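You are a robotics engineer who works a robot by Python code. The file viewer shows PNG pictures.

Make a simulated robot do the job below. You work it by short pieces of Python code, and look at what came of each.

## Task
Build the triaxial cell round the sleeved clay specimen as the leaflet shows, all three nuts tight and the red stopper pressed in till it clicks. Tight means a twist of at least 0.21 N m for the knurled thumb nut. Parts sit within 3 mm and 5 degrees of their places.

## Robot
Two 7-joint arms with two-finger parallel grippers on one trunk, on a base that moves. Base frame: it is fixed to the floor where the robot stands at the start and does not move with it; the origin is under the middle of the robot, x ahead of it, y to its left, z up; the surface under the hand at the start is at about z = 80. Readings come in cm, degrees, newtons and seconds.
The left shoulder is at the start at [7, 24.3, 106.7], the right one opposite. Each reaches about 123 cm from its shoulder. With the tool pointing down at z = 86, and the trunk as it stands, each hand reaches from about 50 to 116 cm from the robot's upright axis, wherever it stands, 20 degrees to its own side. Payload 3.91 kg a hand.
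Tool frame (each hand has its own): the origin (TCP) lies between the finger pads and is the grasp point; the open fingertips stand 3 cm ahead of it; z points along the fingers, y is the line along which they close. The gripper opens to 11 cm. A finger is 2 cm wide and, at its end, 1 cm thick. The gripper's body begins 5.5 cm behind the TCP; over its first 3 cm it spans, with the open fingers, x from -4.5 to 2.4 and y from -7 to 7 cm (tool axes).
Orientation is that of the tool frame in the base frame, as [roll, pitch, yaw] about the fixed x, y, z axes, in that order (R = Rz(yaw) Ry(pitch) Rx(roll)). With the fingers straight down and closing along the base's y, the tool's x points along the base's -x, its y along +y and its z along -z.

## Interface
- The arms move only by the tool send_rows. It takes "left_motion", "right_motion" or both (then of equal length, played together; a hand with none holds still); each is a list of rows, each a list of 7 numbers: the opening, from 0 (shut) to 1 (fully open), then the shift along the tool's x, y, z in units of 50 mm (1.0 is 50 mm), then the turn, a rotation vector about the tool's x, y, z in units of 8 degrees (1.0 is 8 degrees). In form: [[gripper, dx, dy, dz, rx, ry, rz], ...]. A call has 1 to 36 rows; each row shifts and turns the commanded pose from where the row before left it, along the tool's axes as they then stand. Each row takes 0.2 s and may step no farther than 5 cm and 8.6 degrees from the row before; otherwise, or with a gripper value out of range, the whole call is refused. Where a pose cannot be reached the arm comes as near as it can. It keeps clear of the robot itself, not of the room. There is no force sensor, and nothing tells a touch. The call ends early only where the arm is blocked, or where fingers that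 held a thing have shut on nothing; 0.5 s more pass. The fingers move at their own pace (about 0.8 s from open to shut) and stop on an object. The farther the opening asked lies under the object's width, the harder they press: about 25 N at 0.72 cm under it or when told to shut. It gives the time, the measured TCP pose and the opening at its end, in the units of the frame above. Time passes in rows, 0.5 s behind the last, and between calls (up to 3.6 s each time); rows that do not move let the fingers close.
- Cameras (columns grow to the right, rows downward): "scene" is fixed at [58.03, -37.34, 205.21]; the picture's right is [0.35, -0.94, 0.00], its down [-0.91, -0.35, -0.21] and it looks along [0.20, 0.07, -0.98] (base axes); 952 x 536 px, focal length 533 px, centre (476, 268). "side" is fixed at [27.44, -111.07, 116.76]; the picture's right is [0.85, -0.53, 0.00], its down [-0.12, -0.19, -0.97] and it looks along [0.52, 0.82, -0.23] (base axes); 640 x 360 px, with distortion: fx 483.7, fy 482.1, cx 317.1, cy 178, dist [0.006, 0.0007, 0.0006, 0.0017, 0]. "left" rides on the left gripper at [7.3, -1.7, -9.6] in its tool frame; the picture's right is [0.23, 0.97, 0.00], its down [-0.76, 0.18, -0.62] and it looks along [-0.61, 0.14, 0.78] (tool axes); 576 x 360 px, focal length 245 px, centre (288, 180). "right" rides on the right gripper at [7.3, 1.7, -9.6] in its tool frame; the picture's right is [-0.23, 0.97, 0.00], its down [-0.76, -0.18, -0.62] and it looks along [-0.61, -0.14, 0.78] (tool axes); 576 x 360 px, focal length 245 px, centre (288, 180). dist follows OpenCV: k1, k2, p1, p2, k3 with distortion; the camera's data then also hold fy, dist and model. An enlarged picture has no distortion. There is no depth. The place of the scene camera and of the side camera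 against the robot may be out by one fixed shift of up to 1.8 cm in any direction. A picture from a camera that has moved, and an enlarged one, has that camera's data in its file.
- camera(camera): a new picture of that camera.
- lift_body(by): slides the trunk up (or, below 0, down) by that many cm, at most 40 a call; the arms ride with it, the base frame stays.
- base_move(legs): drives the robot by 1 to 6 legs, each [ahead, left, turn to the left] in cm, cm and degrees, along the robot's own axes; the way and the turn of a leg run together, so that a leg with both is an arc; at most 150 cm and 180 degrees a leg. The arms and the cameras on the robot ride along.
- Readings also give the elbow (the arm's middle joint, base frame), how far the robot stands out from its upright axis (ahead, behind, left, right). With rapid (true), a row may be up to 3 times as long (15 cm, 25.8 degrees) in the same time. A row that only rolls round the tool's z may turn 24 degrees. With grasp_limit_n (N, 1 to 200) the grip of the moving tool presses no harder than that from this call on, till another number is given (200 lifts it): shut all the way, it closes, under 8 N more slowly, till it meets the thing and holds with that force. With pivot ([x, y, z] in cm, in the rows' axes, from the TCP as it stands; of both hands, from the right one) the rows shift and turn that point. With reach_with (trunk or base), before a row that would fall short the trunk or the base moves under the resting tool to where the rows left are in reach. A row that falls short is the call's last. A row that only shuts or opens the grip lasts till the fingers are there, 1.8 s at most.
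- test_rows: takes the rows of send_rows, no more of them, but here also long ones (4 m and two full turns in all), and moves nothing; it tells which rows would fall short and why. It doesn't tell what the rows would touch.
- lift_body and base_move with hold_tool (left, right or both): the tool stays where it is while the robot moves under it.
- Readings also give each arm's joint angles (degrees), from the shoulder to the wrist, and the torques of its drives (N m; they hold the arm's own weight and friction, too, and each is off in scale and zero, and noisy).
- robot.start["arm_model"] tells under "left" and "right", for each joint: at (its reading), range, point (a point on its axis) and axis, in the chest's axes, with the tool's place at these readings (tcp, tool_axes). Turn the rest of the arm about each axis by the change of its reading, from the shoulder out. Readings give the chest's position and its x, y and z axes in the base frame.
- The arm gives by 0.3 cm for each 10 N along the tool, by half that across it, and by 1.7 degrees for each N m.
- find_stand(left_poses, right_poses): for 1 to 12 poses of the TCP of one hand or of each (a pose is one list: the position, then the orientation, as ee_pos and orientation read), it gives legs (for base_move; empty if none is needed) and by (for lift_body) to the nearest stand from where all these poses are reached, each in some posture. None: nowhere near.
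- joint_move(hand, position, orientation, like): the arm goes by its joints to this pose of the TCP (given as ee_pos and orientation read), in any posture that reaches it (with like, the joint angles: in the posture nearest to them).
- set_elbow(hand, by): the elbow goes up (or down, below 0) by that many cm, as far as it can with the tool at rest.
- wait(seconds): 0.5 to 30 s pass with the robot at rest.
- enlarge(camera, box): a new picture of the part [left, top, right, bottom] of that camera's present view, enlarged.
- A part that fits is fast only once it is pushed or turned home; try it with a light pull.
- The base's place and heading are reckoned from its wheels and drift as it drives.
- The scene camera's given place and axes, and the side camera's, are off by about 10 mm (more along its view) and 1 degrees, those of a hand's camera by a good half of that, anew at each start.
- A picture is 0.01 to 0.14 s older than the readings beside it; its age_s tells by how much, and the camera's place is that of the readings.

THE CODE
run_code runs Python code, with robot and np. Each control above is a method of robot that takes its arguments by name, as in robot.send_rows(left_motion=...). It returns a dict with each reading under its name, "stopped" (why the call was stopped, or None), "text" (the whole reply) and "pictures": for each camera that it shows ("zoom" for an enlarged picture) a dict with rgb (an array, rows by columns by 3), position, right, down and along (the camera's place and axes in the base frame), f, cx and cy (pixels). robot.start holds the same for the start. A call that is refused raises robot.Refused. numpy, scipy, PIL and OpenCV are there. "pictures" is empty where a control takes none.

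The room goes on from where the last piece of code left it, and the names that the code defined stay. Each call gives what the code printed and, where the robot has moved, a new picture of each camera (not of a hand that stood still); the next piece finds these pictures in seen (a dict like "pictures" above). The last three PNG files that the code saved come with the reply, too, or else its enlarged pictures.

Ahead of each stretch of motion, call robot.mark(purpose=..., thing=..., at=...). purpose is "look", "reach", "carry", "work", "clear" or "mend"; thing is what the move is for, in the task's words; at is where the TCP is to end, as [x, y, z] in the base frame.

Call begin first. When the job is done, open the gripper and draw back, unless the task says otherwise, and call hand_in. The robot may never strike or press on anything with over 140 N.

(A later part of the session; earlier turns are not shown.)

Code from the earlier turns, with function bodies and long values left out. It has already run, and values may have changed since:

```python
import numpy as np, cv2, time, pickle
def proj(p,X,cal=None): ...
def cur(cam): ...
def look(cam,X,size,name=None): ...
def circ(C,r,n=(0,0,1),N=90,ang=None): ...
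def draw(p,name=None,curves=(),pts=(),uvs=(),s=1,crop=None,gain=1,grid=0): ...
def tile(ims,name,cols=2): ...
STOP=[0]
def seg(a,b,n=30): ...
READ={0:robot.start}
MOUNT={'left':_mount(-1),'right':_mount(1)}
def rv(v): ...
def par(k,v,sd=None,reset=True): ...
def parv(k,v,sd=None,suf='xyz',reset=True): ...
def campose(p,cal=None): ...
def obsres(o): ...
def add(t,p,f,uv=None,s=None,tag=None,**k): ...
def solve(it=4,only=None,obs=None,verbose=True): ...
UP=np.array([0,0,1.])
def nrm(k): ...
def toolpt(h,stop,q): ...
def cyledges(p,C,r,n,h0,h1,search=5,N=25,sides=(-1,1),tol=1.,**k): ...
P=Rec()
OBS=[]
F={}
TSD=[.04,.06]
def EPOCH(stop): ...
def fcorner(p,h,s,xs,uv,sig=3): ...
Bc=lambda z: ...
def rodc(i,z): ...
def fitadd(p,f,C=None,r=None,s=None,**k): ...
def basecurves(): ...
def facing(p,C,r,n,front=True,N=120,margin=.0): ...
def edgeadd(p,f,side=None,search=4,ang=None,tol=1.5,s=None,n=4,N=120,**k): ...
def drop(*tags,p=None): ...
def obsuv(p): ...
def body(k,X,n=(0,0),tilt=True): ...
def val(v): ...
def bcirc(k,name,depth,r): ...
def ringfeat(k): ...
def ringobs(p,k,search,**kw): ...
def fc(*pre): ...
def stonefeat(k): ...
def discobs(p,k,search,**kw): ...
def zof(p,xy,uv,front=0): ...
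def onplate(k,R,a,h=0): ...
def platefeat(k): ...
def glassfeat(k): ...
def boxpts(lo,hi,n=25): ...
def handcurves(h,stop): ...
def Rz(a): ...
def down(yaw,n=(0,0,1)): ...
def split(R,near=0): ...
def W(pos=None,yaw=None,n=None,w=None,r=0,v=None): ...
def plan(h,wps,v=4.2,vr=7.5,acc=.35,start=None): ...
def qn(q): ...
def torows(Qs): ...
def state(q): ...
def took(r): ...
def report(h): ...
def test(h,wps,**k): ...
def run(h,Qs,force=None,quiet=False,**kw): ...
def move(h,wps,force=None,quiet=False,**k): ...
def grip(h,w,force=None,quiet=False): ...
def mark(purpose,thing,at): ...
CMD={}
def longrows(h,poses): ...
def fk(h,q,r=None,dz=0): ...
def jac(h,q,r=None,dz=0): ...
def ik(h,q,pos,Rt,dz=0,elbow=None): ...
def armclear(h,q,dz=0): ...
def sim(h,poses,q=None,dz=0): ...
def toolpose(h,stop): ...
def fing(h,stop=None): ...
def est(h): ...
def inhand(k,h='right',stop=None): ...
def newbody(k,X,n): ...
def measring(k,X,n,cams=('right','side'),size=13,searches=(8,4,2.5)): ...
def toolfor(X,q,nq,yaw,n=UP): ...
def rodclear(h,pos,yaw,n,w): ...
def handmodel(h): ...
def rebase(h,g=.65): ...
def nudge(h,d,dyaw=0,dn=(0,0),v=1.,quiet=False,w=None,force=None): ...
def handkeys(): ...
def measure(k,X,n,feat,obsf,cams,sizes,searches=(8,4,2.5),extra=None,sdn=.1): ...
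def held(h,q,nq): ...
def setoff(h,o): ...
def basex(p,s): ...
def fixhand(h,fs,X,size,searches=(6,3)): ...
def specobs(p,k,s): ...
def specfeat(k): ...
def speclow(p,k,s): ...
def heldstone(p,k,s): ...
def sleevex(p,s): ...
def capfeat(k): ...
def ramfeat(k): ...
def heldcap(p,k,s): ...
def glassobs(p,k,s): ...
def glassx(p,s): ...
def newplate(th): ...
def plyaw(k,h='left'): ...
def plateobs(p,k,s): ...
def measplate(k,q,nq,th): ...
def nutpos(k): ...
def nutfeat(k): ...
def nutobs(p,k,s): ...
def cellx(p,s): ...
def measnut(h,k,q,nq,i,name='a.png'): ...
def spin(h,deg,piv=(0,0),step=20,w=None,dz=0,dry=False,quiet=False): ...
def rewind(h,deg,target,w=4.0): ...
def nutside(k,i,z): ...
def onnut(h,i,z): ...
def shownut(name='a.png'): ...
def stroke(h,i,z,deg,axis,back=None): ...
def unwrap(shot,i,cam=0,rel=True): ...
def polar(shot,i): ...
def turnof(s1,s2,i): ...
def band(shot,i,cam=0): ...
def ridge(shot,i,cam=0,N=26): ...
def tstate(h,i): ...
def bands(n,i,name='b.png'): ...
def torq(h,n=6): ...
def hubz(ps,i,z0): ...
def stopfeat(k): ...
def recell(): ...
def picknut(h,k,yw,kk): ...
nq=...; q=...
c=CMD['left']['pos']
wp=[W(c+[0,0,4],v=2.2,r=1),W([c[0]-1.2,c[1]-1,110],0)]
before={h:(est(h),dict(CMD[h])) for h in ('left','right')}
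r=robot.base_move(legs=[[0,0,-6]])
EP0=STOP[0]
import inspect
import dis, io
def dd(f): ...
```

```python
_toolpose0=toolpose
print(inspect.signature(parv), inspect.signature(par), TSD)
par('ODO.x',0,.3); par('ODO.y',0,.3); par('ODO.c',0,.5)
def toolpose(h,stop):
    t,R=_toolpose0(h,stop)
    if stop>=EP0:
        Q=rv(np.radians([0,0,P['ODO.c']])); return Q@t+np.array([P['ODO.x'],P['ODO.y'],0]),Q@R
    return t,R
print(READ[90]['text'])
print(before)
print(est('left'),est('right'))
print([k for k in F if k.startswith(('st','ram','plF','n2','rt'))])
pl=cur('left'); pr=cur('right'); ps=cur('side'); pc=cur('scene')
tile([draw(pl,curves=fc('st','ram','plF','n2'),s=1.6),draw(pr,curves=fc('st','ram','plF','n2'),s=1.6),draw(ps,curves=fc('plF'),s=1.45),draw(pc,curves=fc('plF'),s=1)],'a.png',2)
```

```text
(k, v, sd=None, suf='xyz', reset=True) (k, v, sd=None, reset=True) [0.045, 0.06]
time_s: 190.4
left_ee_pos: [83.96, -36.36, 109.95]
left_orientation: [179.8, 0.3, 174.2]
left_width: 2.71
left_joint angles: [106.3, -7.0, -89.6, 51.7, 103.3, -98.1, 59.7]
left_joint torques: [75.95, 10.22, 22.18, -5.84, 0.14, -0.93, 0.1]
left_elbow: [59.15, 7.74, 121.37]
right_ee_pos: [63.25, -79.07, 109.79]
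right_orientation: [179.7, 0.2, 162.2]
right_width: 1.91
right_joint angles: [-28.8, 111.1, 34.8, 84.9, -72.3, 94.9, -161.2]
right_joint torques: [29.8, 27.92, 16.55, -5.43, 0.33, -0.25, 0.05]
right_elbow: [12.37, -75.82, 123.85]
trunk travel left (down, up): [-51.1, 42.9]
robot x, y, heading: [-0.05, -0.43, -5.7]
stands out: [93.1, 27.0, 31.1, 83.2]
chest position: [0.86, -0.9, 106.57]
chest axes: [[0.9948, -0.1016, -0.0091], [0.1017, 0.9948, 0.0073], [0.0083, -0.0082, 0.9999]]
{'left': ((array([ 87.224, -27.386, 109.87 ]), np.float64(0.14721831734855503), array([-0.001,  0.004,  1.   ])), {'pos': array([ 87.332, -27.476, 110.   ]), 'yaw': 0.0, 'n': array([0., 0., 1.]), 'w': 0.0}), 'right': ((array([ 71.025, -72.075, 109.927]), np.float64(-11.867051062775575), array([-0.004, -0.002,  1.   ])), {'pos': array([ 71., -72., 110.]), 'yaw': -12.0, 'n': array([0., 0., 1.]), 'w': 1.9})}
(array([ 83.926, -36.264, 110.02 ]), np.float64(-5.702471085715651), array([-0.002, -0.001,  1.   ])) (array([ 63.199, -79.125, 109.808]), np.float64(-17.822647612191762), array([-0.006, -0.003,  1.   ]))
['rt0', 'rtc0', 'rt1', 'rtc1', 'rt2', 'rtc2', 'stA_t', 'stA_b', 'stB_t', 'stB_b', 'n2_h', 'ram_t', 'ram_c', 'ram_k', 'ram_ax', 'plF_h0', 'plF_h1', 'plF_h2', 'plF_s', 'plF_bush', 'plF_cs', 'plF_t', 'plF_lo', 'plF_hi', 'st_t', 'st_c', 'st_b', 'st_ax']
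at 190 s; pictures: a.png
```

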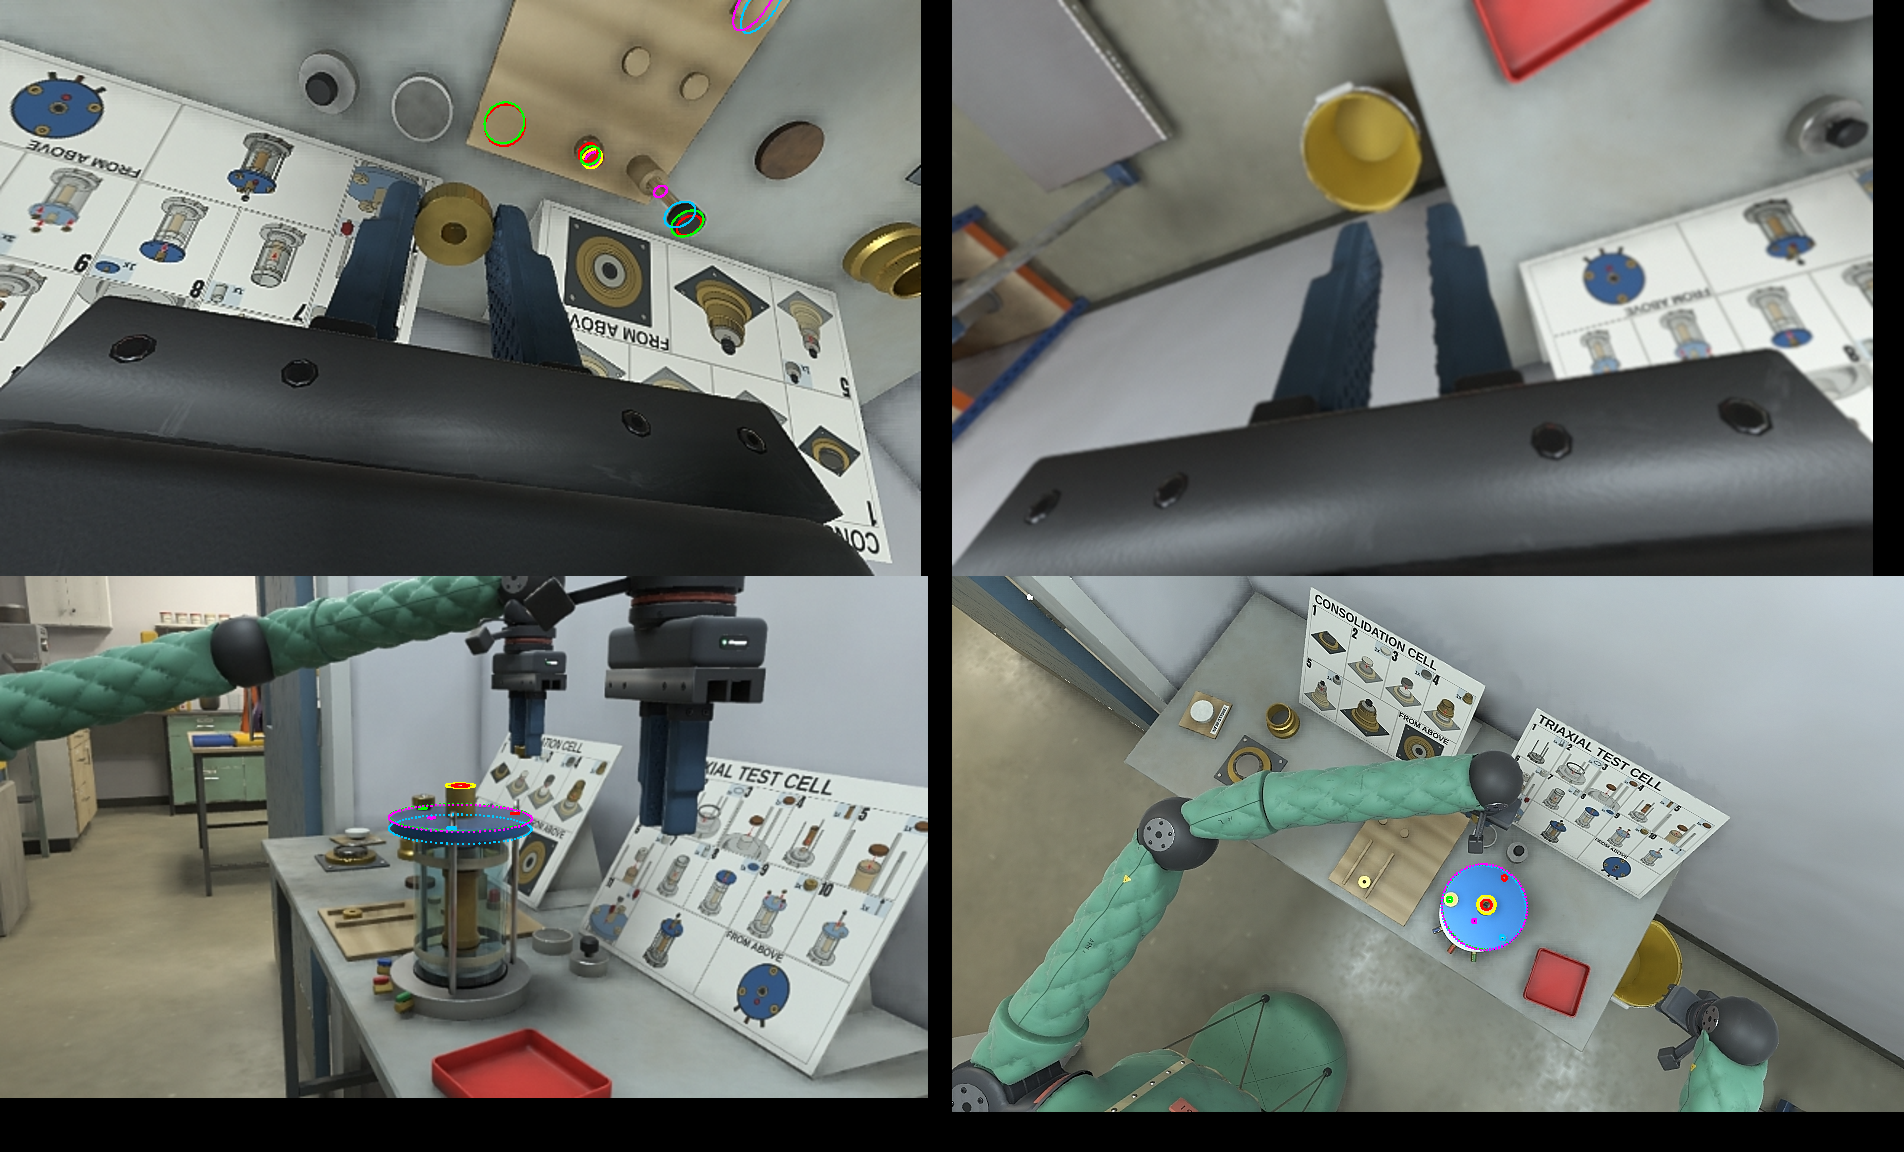

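```python
p1=look('left',P.v('st'),6); p2=look('left',P.v('ram')-[0,0,2],8)
X,n=held('left',q,nq); p3=look('side',X,7); 
tile([draw(p1,curves=fc('st_'),s=1.6),draw(p2,curves=fc('ram'),s=1.6,gain=1.8),draw(p3,curves=fing('left'),s=1.45,gain=1.3)],'a.png',2)
for f in (nutobs,): dd(f)
```

```text
nutobs (p, k, s) p 'cam' [] MOUNT contain0 pop_jumto L3 toolpose p 'cam' [] p 'stop' [] call2 1 [] =R edgeadd p, k '_h' + None s 1 60 ('pol', 'N') call_kw6 k '_t' + False build_t2 k '_b' + True build_t2 build_t2 get_ite for_iteto L2 unpack_2 =f, fr F f [] call0 =g facing p build_l1 g list_ex1 call_inINTRINSIC_LIST_TO_TUPLE 'front' fr build_m1 call_fu1 =a, a np abs circ g 'ang' a build_m1 call_fu1 g 0 [] - R None None build_s2 0 build_t2 [] @ call1 0.5 compare> [] =a edgeadd p, f None s, a 3 1.2 2 ('ang', 'minc', 's', 'tol') call_kw8 jump_bato L1 return_None edgeadd p, k '_b' + 'front' s 1 ('s',) call_kw5 edgeadd p, k '_t' + 'back' s 1 ('s',) call_kw5 return_None

at 190 s; pictures: a.png
```

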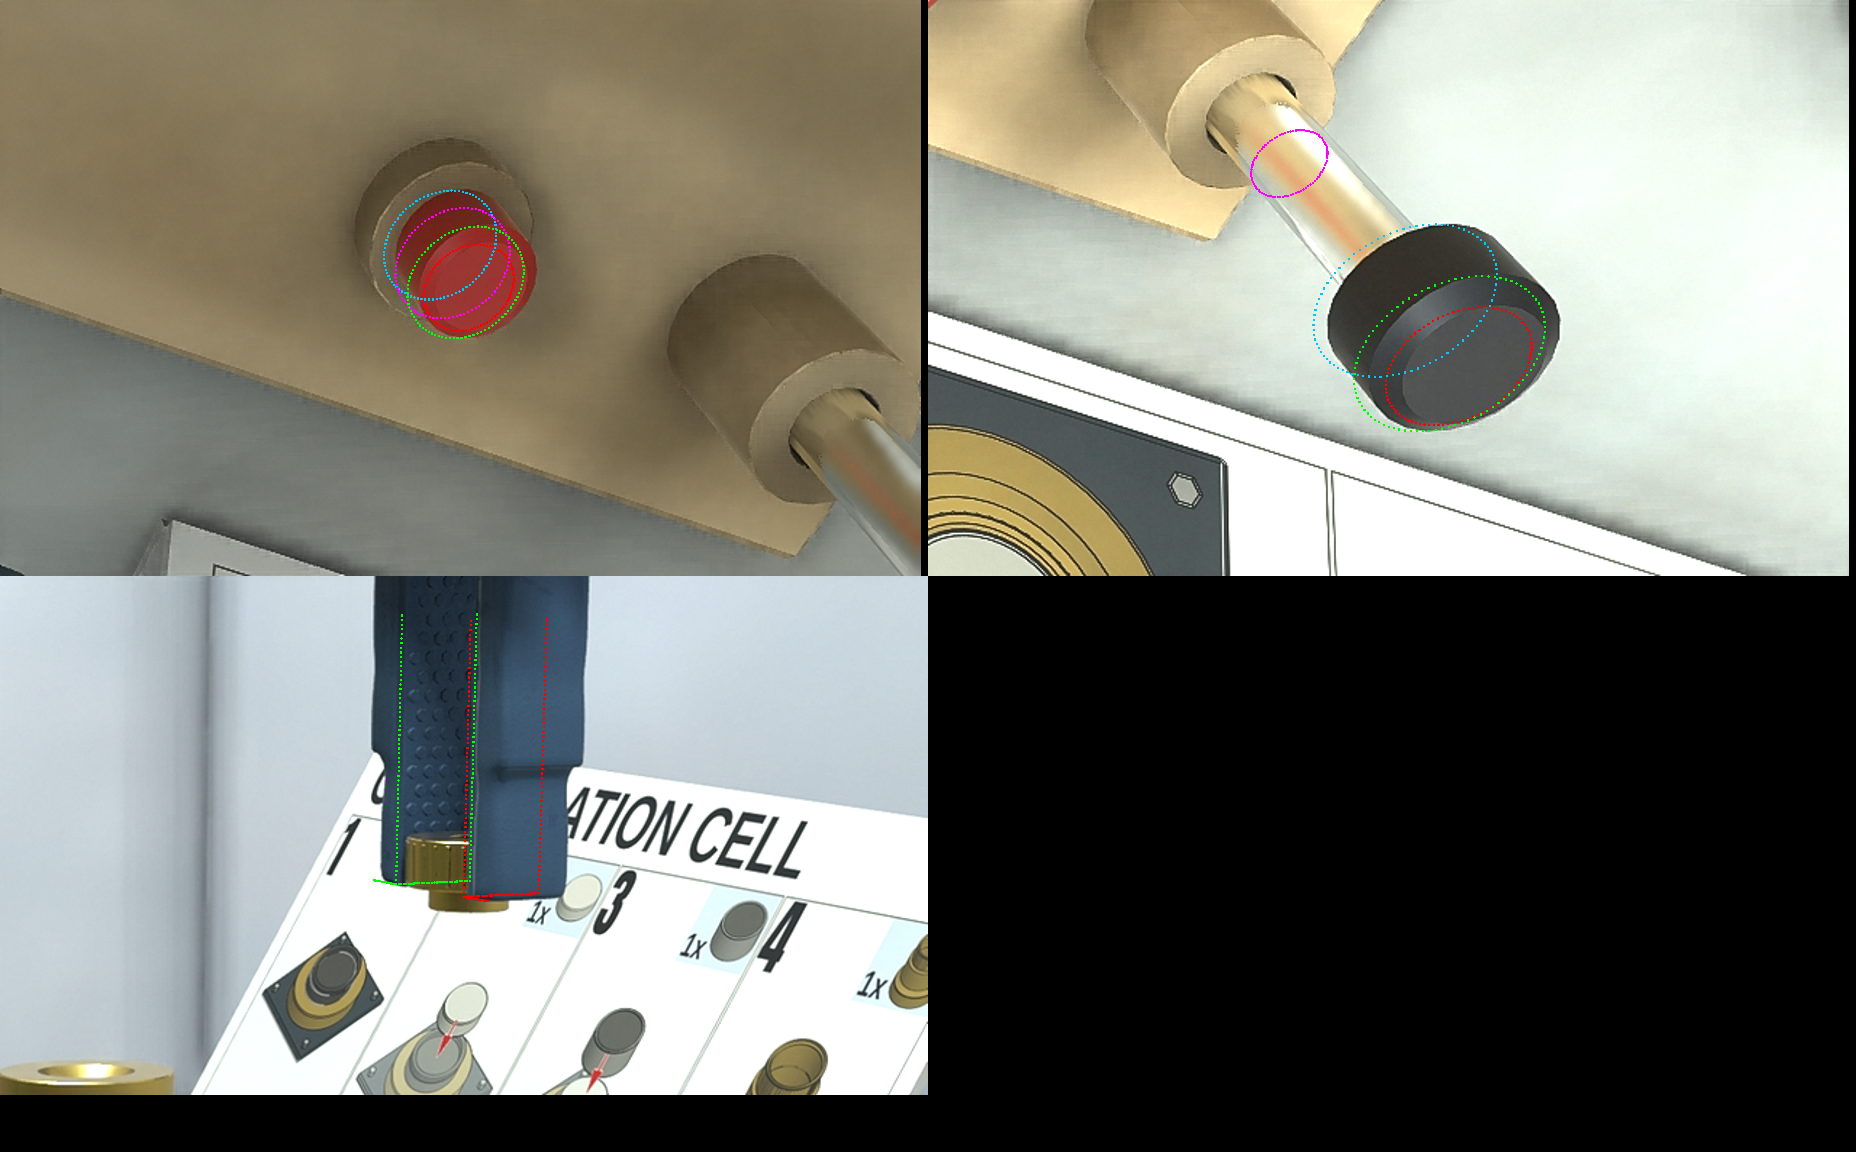

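```python
for s in (14,5,3):
    drop('',p=[p1,p2])
    edgeadd(p1,'st_c','back',s); edgeadd(p1,'st_b','front',s); edgeadd(p2,'ram_k','front',s); edgeadd(p2,'ram_c','back',s)
    solve(only=handkeys()+['ODO.'])
print(P['ODO.x'],P['ODO.y'],P['ODO.c'],est('left'))
tile([draw(p1,curves=fc('st_'),s=1.6),draw(p2,curves=fc('ram'),s=1.6,gain=1.8),draw(p3,curves=fing('left'),s=1.45,gain=1.3)],'a.png',2)
for h in ('left','right'):
    (t0,y0,n0),c0=before[h]; t1,y1,n1=est(h); Q=rv(np.radians([0,0,y1-y0]))
    CMD[h].update(pos=t1+Q@(c0['pos']-t0)*.5,yaw=c0['yaw']+y1-y0); print(h,CMD[h])
i=0; h='left'
for yw in (80,84,88,92):
    T=rodc(i,P['B.z4']+2.4)-down(yw)@q
    print(yw,T,sim(h,[np.r_[T,yw]]))
```

```text
obs 4 rms 0.61 bad []
obs 4 rms 0.62 bad []
obs 4 rms 0.62 bad []
0.04543263003161822 -0.15709688864190136 -0.013829263174358971 (array([ 83.963, -36.445, 110.016]), np.float64(-5.708420380637038), array([-0.003, -0.001,  1.   ]))
left {'pos': array([ 84.013, -36.495, 110.081]), 'yaw': np.float64(-5.855638697985593), 'n': array([0., 0., 1.]), 'w': 0.0}
right {'pos': array([ 63.217, -79.258, 109.845]), 'yaw': np.float64(-17.969425812590544), 'n': array([0., 0., 1.]), 'w': 1.9}
[ 75.904 -45.424 107.237  80.   ] q [107. -15. -94.  50. 109. -94. 151.] elbow [ 56.   0. 122.] clear 17.1
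80 [ 75.904 -45.424 107.237] [107.45  -15.133 -94.411  50.006 108.684 -93.84  150.982]
[ 75.9   -45.423 107.237  84.   ] q [108. -15. -95.  50. 109. -94. 155.] elbow [ 56.   0. 122.] clear 17.1
84 [ 75.9   -45.423 107.237] [107.583 -15.139 -94.662  50.016 108.962 -93.709 154.944]
[ 75.896 -45.422 107.237  88.   ] q [108. -15. -95.  50. 109. -94. 159.] elbow [ 56.   0. 122.] clear 17.2
88 [ 75.896 -45.422 107.237] [107.716 -15.146 -94.916  50.025 109.244 -93.576 158.904]
[ 75.892 -45.422 107.237  92.   ] q [108. -15. -95.  50. 110. -93. 163.] elbow [ 56.   0. 122.] clear 17.2
92 [ 75.892 -45.422 107.237] [107.852 -15.156 -95.173  50.033 109.531 -93.442 162.862]
at 190 s; pictures: a.png
```

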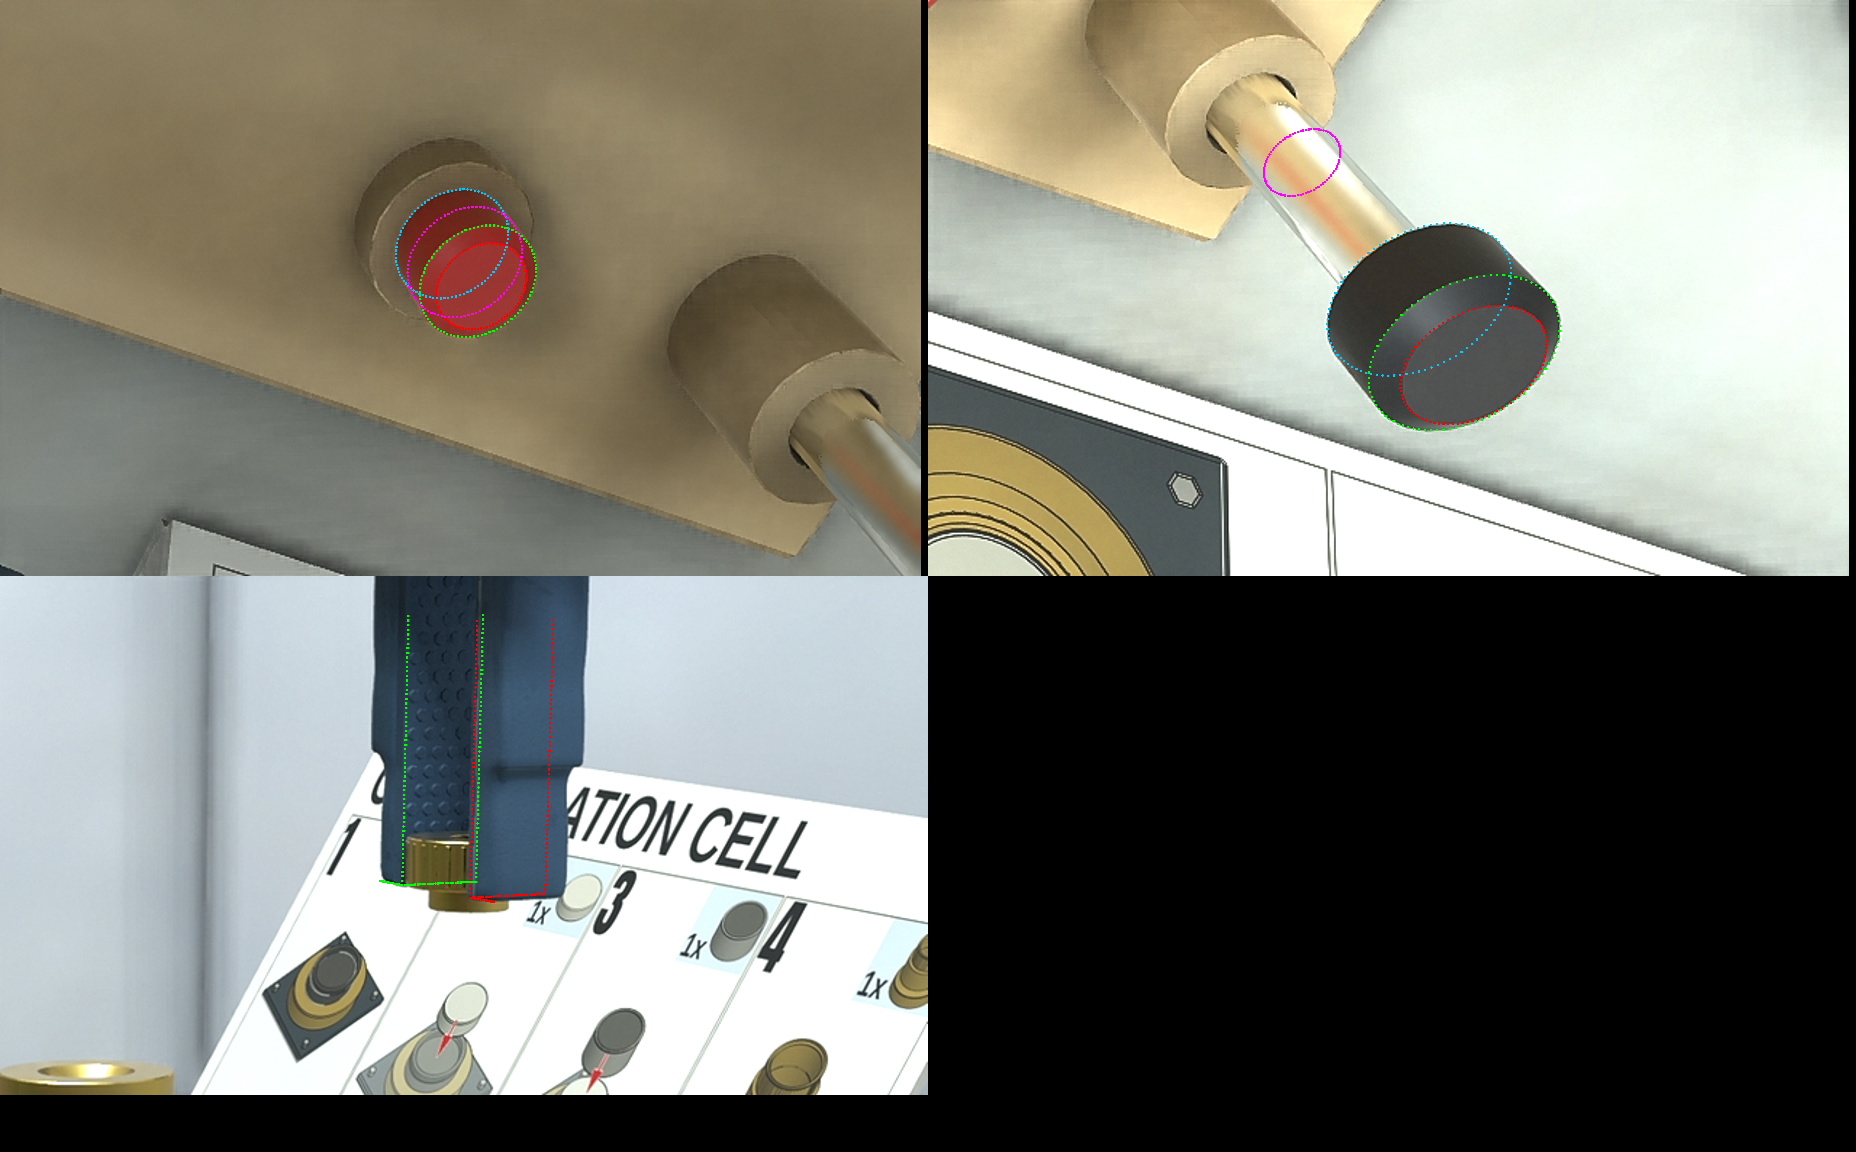

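```python
ODOOBS=[o for o in OBS if o['p'] is p1 or o['p'] is p2]
yw=89; T=rodc(i,P['B.z4']+2.4)-down(yw)@q
rows=longrows(h,[np.r_[T,yw],np.r_[T-[0,0,2.3],yw],np.r_[T-[0,0,2.3],yw-110],np.r_[T-[0,0,2.3],yw-220],np.r_[T-[0,0,2.3],yw-324]])
print(robot.test_rows(left_motion=rows)['text'])
wps=[W(T+[0,0,1.3],yw-6,UP,r=1.2),W(T,yw,UP)]
r=test(h,wps)
if 'every row' in r['text']:
    mark('carry','second thumb nut',T-[0,0,2.1])
    move(h,wps,vr=8.3)
    q2,nq2,e=measnut(h,'m2a',q,nq,i)
```

```text
every row is in reach
17 rows: every row is in reach
stop 91 t 194.4 stopped: None | w 2.71 chest [0.89, -0.85, 106.58] base [-0.04, -0.42, -5.7]
 cmd [ 75.895 -45.422 107.237] 89.0 [0. 0.] | read-cmd [-0.035  0.282 -0.087] -0.0 [-0.202 -0.096] | cam-cmd [-0.028  0.391 -0.073] -0.06 [-0.026  0.038]
 q [108.2, -13.5, -94.0, 53.5, 108.7, -93.5, 161.7] tau [71.17, 10.61, 20.93, -6.43, 0.28, -1.19, 0.1] elbow [56.73, 2.55, 122.55]
obs 3 rms 1.31 bad []
obs 8 rms 1.25 bad []
m2a.x=75.975(0.018) m2a.y=-45.328(0.018) m2a.z=105.507(0.010) m2a.nx=0.011(0.007) m2a.ny=-0.009(0.007)
(array([ 0.107, -0.014,  1.739]), array([ 0.008, -0.011, -1.   ])) hub - rod top [0.068 0.165 0.882] by hand [0.067 0.201 0.808] gap to plate 2.683
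at 194 s; pictures: scene, left, side, a.png
```

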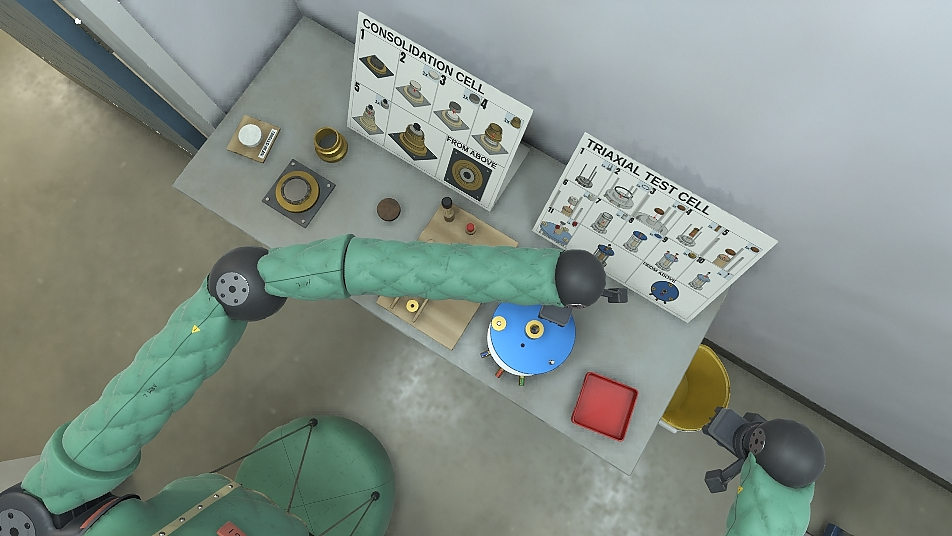

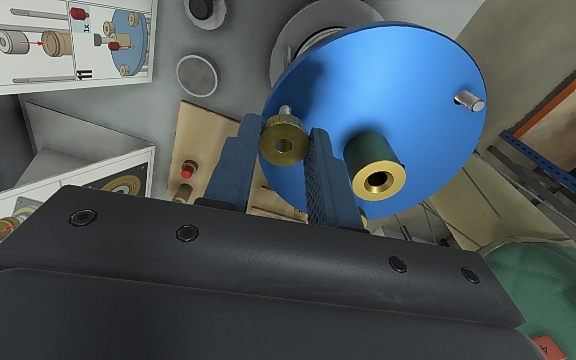

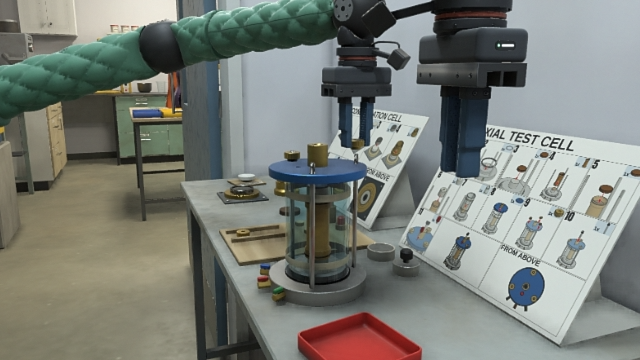

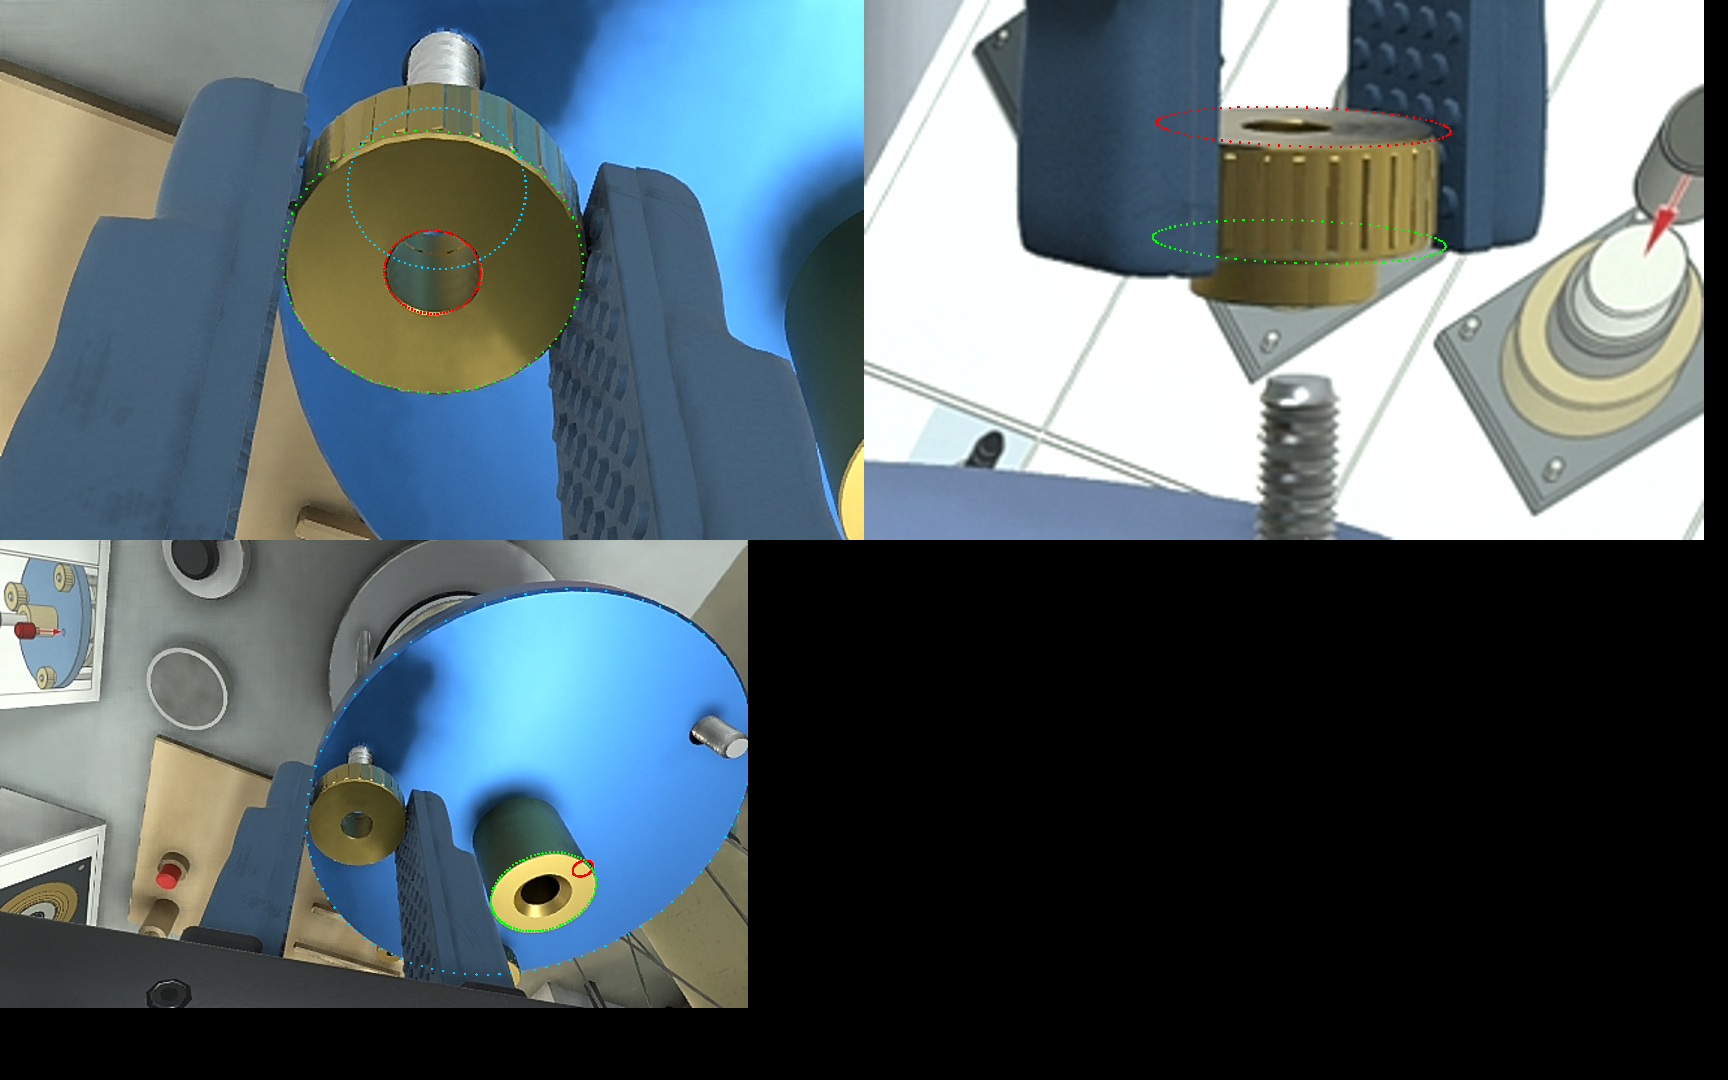

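```python
dd(cyledges); dd(add); dd(obsres); dd(nutfeat) 
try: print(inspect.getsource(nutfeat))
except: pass
print([k for k in F if k.startswith('r')])
```

```text
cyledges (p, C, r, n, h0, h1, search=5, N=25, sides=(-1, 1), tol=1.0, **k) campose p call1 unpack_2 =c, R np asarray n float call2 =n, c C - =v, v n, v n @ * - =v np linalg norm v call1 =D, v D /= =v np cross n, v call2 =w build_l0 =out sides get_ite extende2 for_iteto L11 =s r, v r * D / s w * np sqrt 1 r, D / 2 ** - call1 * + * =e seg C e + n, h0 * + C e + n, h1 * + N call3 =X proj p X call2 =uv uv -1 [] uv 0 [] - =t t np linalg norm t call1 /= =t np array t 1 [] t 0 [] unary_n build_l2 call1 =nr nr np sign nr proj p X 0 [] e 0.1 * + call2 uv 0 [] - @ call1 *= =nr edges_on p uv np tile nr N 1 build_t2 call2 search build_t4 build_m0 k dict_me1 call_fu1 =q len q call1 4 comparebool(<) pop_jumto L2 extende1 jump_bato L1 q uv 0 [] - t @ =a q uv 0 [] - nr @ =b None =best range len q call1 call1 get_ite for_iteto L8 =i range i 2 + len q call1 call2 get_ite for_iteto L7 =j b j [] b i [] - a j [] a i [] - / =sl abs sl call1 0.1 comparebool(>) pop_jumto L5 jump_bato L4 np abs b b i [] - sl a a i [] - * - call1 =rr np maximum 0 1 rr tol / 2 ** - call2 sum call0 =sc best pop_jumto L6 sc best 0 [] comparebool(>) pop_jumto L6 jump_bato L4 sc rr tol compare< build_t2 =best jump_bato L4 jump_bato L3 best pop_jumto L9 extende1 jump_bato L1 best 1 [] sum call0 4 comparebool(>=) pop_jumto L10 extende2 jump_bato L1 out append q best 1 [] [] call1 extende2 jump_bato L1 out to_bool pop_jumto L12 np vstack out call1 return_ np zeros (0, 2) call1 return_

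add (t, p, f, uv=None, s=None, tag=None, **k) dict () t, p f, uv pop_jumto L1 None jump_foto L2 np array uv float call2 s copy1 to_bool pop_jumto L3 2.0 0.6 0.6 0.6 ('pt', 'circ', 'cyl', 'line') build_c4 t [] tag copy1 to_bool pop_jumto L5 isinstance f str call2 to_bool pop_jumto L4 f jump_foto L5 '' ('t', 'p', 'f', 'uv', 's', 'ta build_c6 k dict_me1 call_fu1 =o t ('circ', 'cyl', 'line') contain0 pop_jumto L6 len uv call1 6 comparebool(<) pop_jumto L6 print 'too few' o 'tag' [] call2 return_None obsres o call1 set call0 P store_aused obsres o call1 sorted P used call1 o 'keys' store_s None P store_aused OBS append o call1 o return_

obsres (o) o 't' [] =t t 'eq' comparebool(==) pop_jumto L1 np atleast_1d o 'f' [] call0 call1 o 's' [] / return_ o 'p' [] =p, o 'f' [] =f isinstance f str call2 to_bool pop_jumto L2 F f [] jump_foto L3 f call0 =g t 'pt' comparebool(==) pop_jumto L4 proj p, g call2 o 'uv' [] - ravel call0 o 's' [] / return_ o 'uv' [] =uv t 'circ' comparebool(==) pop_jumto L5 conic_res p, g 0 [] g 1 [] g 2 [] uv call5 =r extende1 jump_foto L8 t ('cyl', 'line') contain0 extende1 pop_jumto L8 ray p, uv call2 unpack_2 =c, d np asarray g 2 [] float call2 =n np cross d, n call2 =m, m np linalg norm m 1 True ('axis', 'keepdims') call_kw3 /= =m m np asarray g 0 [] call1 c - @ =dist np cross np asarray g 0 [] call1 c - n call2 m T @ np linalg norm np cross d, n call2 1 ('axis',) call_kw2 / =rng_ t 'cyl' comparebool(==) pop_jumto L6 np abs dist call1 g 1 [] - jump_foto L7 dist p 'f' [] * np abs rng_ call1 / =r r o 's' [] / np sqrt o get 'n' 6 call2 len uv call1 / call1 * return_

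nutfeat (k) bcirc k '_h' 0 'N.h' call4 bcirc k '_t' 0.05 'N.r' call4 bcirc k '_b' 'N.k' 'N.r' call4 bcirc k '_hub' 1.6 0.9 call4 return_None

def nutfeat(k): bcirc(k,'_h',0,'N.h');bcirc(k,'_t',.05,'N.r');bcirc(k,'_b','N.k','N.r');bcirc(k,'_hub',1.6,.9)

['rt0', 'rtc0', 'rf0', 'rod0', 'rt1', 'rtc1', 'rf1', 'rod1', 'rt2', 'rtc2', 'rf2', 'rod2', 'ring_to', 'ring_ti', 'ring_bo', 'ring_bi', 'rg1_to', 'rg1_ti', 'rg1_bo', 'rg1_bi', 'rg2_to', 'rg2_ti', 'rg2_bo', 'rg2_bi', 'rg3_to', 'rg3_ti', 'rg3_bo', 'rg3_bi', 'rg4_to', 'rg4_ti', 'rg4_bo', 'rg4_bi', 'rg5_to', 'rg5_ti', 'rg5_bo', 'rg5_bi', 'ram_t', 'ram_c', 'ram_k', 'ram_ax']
at 194 s; pictures: none, as the robot has not moved
```

```python
def hidden(p,X):
    """is X behind the bush, nut or fingers in picture p"""
    c,_=campose(p); L=seg(X,c,200)[2:]; B=F['plF_bush']()[0]
    if ((np.linalg.norm(L[:,:2]-B[:2],axis=1)<2.15)&(L[:,2]<B[2]+.3)).any(): return True
    t,R=toolpose('left',p['stop']); l=(L-t)@R
    if ((abs(l[:,0])<1.7)&(abs(l[:,1])<3.4)&(l[:,2]<3.4)).any() or ((abs(l[:,0])<2.8)&(abs(l[:,1])<5.8)&(l[:,2]<-5.1)).any(): return True
    uv=proj(p,X); H,W_=p['rgb'].shape[:2]; return not(12<uv[0]<W_-12 and 12<uv[1]<H-12)
def cellx(p,s):
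    if p['cam'] in MOUNT:
        edgeadd(p,'plF_hi','back',s,minc=6); edgeadd(p,'plF_bush',None,s,minc=6)
        if not hidden(p,F['plF_s']()[0]): edgeadd(p,'plF_s',None,s,pol=1,N=40)
def relnut(h,k,q,i,odo=False):
    """nut and rod from the same pictures"""
    X,n=held(h,q,np.array([0,0,-1.])); t,R=toolpose(h,STOP[0]); p0=look(h,(X+Bc(102))/2,14)
    for s in (8,3):
        drop('',p=[p0]); cellx(p0,s); solve(only=handkeys()+(['ODO.']+['left@%d.'%j for j in range(EP0,STOP[0])] if odo else []),verbose=s==3)
    X,n=held(h,q,np.array([0,0,-1.])); parv(k,X,.1); par(k+'.nx',n[0],.01); par(k+'.ny',n[1],.01); nutfeat(k)
    par(k+'r.x',0,.15); par(k+'r.y',0,.15); F[k+'r']=lambda:(rodc(i,P['B.z4'])+[P[k+'r.x'],P[k+'r.y'],0],.385,UP)
    ps=[look(h,X+[0,0,-1],5),look('side',X+[0,0,-1.5],6)]
    for s in (10,4,3):
        drop('',p=ps)
        for p in ps: nutobs(p,k,s)
        g=F[k+'_hub'](); add('cyl',ps[1],k+'_hub',cyledges(ps[1],*g,.03,.2,s,N=10),.7); edgeadd(ps[1],k+'_hub','front',s,s=1)
        g=F[k+'r'](); top=min(-.2,F[k+'_hub']()[0][2]-g[0][2]-.3)
        add('cyl',ps[1],k+'r',cyledges(ps[1],*g,-1.6,top,s,tol=1.5),.7); add('cyl',ps[0],k+'r',cyledges(ps[0],*g,-1.7,-.9,s,tol=1.5),1.)
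        solve(only=[k+'.',k+'r.'],verbose=s==3)
    e=F[k+'_hub']()[0]-F[k+'r']()[0]; print('hub-rod',e,'rod off',P[k+'r.x'],P[k+'r.y'],'in hand',inhand(k,h),'ODO',P['ODO.x'],P['ODO.y'],P['ODO.c'])
    rc=[circ(F[k+'r']()[0]-[0,0,d],.385) for d in (0.1,1.7)]
    tile([draw(ps[0],s=1.5,curves=fc(k+'_h',k+'_t')+rc,gain=1.3),draw(ps[1],s=3,crop=(180,90,460,270),gain=1.3,curves=fc(k+'_t',k+'_b',k+'_hub')+rc),draw(p0,s=1.3,curves=fc('plF_hi','plF_bush','rtc'),gain=1.3)],'a.png',2)
    drop('',p=ps+([] if odo else [p0])); return e
e=relnut(h,'m2b',q,0,odo=True)
```

```text
obs 6 rms 0.96 bad [('plF_hi', 'left', 390, np.float64(1.8))]
obs 9 rms 1.73 bad [('m2b_h', 'left', 391, np.float64(2.9)), ('m2b_b', 'side', 392, np.float64(2.5)), ('m2br', 'side', 392, np.float64(2.0))]
hub-rod [-0.055  0.189  0.779] rod off 0.048349338638154264 0.04200025219743557 in hand (array([0.057, 0.004, 1.803]), array([ 0.017, -0.04 , -0.999])) ODO 0.06856165481422714 -0.15434210074309523 0.001840255243996554
at 194 s; pictures: a.png
```

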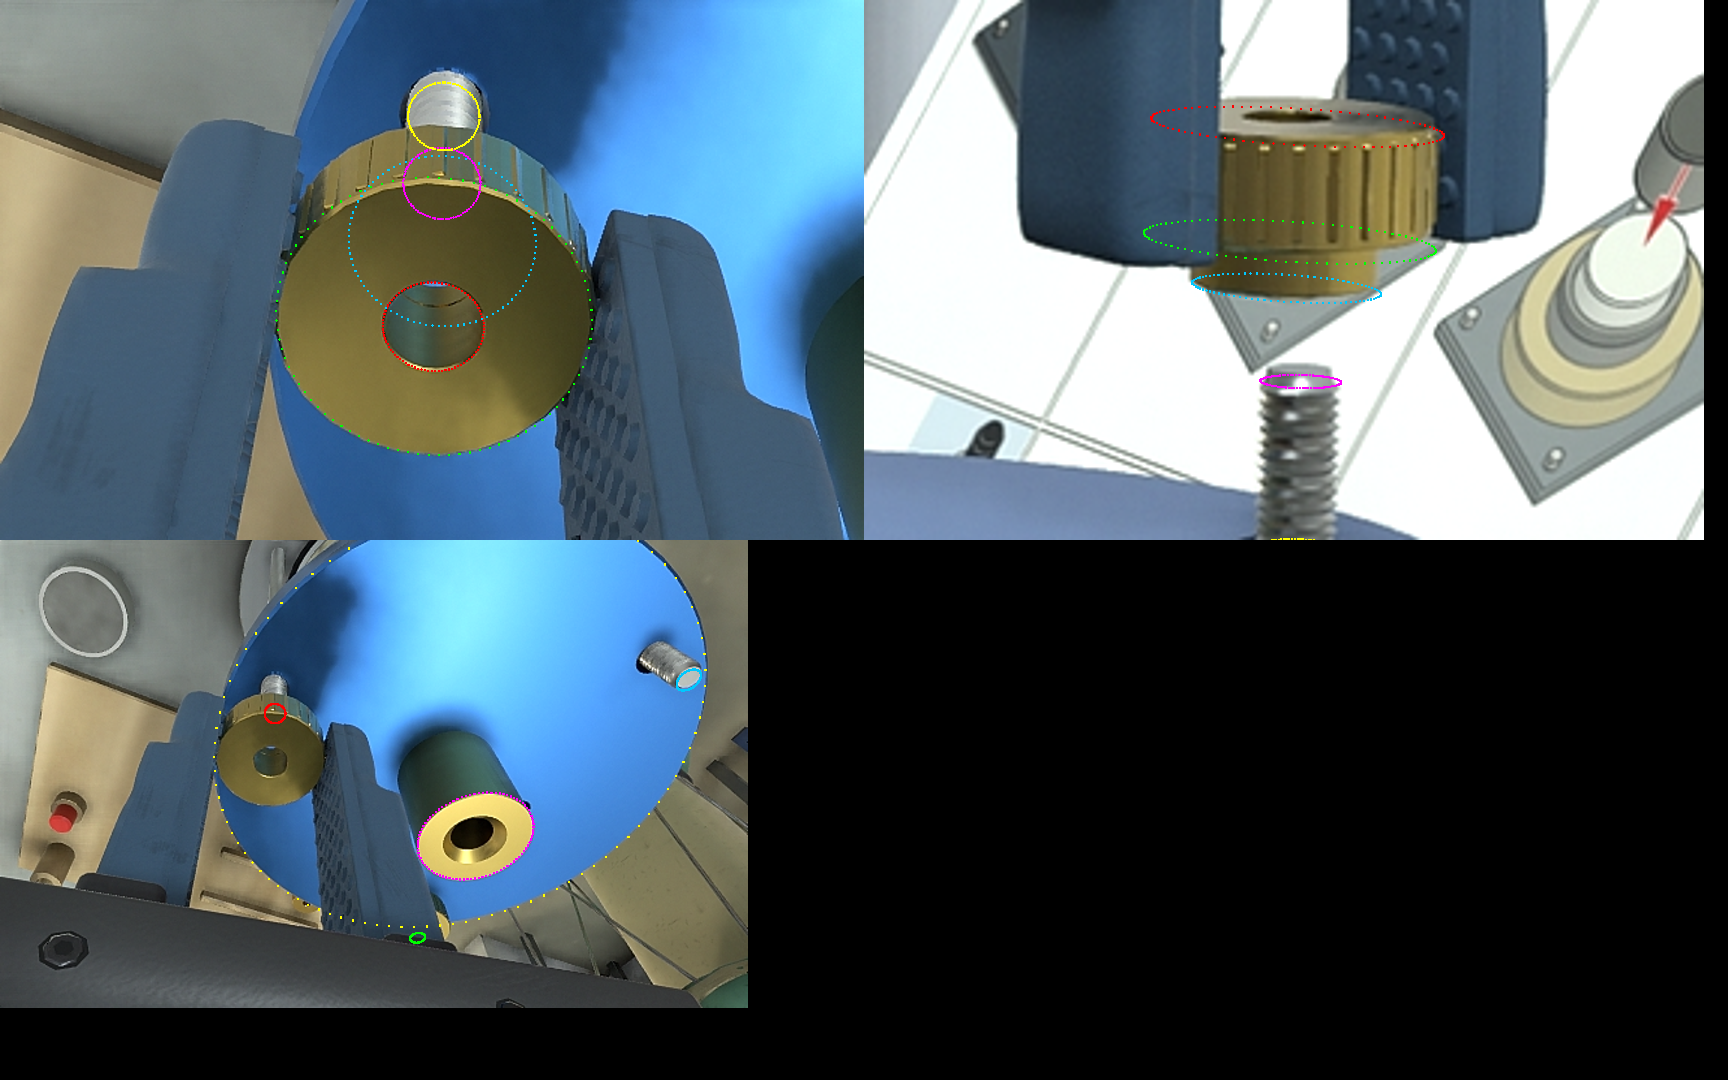

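```python
def relnut(h,k,q,i,sq=.05):
    """nut and rod from the same pictures"""
    X,n=held(h,q,np.array([0,0,-1.])); t,R=toolpose(h,STOP[0]); p0=look(h,(X+Bc(102))/2,14)
    for s in (8,3):
        drop('',p=[p0]); cellx(p0,s); solve(only=handkeys(),verbose=s==3)
    X,n=held(h,q,np.array([0,0,-1.])); parv(k,X,.2); par(k+'.nx',n[0],.002); par(k+'.ny',n[1],.002); nutfeat(k)
    print('by hand',F[k+'_hub']()[0]-rodc(i,P['B.z4']))
    par(k+'r.x',0,.03); par(k+'r.y',0,.03); F[k+'r']=lambda:(rodc(i,P['B.z4'])+[P[k+'r.x'],P[k+'r.y'],0],.385,UP)
    ps=[look(h,X+[0,0,-1],5),look('side',X+[0,0,-1.5],6)]; st=STOP[0]
    for s in (7,4,3,2.5):
        drop('',p=ps)
        nutobs(ps[1],k,min(s,3))
        if s<7: nutobs(ps[0],k,14 if s==4 else 4)
        g=F[k+'_hub'](); add('cyl',ps[1],k+'_hub',cyledges(ps[1],*g,.03,.2,s,N=10),.5); edgeadd(ps[1],k+'_hub','front',s,s=.6)
        g=F[k+'r'](); top=min(-.2,F[k+'_hub']()[0][2]-g[0][2]-.3)
        add('cyl',ps[1],k+'r',cyledges(ps[1],*g,-1.7,top,s,tol=1.5),.5)
        if X[2]>104.7: add('cyl',ps[0],k+'r',cyledges(ps[0],*g,-1.75,min(-1.,X[2]-106.3),6,tol=1.5),1.)
        solve(only=[k+'.',k+'r.']+(handkeys() if s<7 else []),verbose=s==2.5)
    e=F[k+'_hub']()[0]-F[k+'r']()[0]; print('hub-rod',e,'rod off',P[k+'r.x'],P[k+'r.y'],'in hand',inhand(k,h)[0],'hand fix',P.v('left@%d'%st),'gap',F[k+'_hub']()[0][2]-P['plF.z'])
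    rc=[circ(F[k+'r']()[0]-[0,0,d],.385) for d in (0.1,1.7)]
    tile([draw(ps[0],s=1.5,curves=fc(k+'_h',k+'_t')+rc,gain=1.3),draw(ps[1],s=3,crop=(180,90,460,270),gain=1.3,curves=fc(k+'_t',k+'_b',k+'_hub')+rc),draw(p0,s=1.3,curves=fc('plF_hi','plF_bush','rtc'),gain=1.3)],'a.png',2)
    drop('',p=ps+[p0]); return e
nudge(h,[0.0,-.17,-.62],v=.5)
q=np.array([.09,0,1.76])
e=relnut(h,'m2c',q,0)
```

```text
stop 92 t 195.3 stopped: None | w 2.71 chest [0.89, -0.86, 106.57] base [-0.04, -0.42, -5.7]
 cmd [ 75.895 -45.592 106.617] 89.0 [0. 0.] | read-cmd [-0.075  0.262 -0.037] -0.0 [-0.102 -0.098] | cam-cmd [-0.094  0.358  0.003] 0.03 [ 0.002 -0.077]
 q [107.8, -13.5, -94.1, 53.6, 108.4, -93.2, 161.9] tau [72.87, 11.6, 22.15, -7.16, 0.11, -0.89, 0.12] elbow [56.97, 2.17, 122.02]
obs 2 rms 1.2 bad []
by hand [ 0.028 -0.002  0.212]
obs 11 rms 1.99 bad [('plF_bush', 'left', 394, np.float64(4.1)), ('m2c_h', 'left', 395, np.float64(3.2)), ('m2cr', 'side', 397, np.float64(2.7))]
hub-rod [-0.012  0.195  0.208] rod off -0.04006881124962898 -0.056325754460780524 in hand [0.058 0.009 1.791] hand fix [-0.034  0.144  0.024] gap 2.0082644223701607
at 195 s; pictures: scene, left, side, a.png
```

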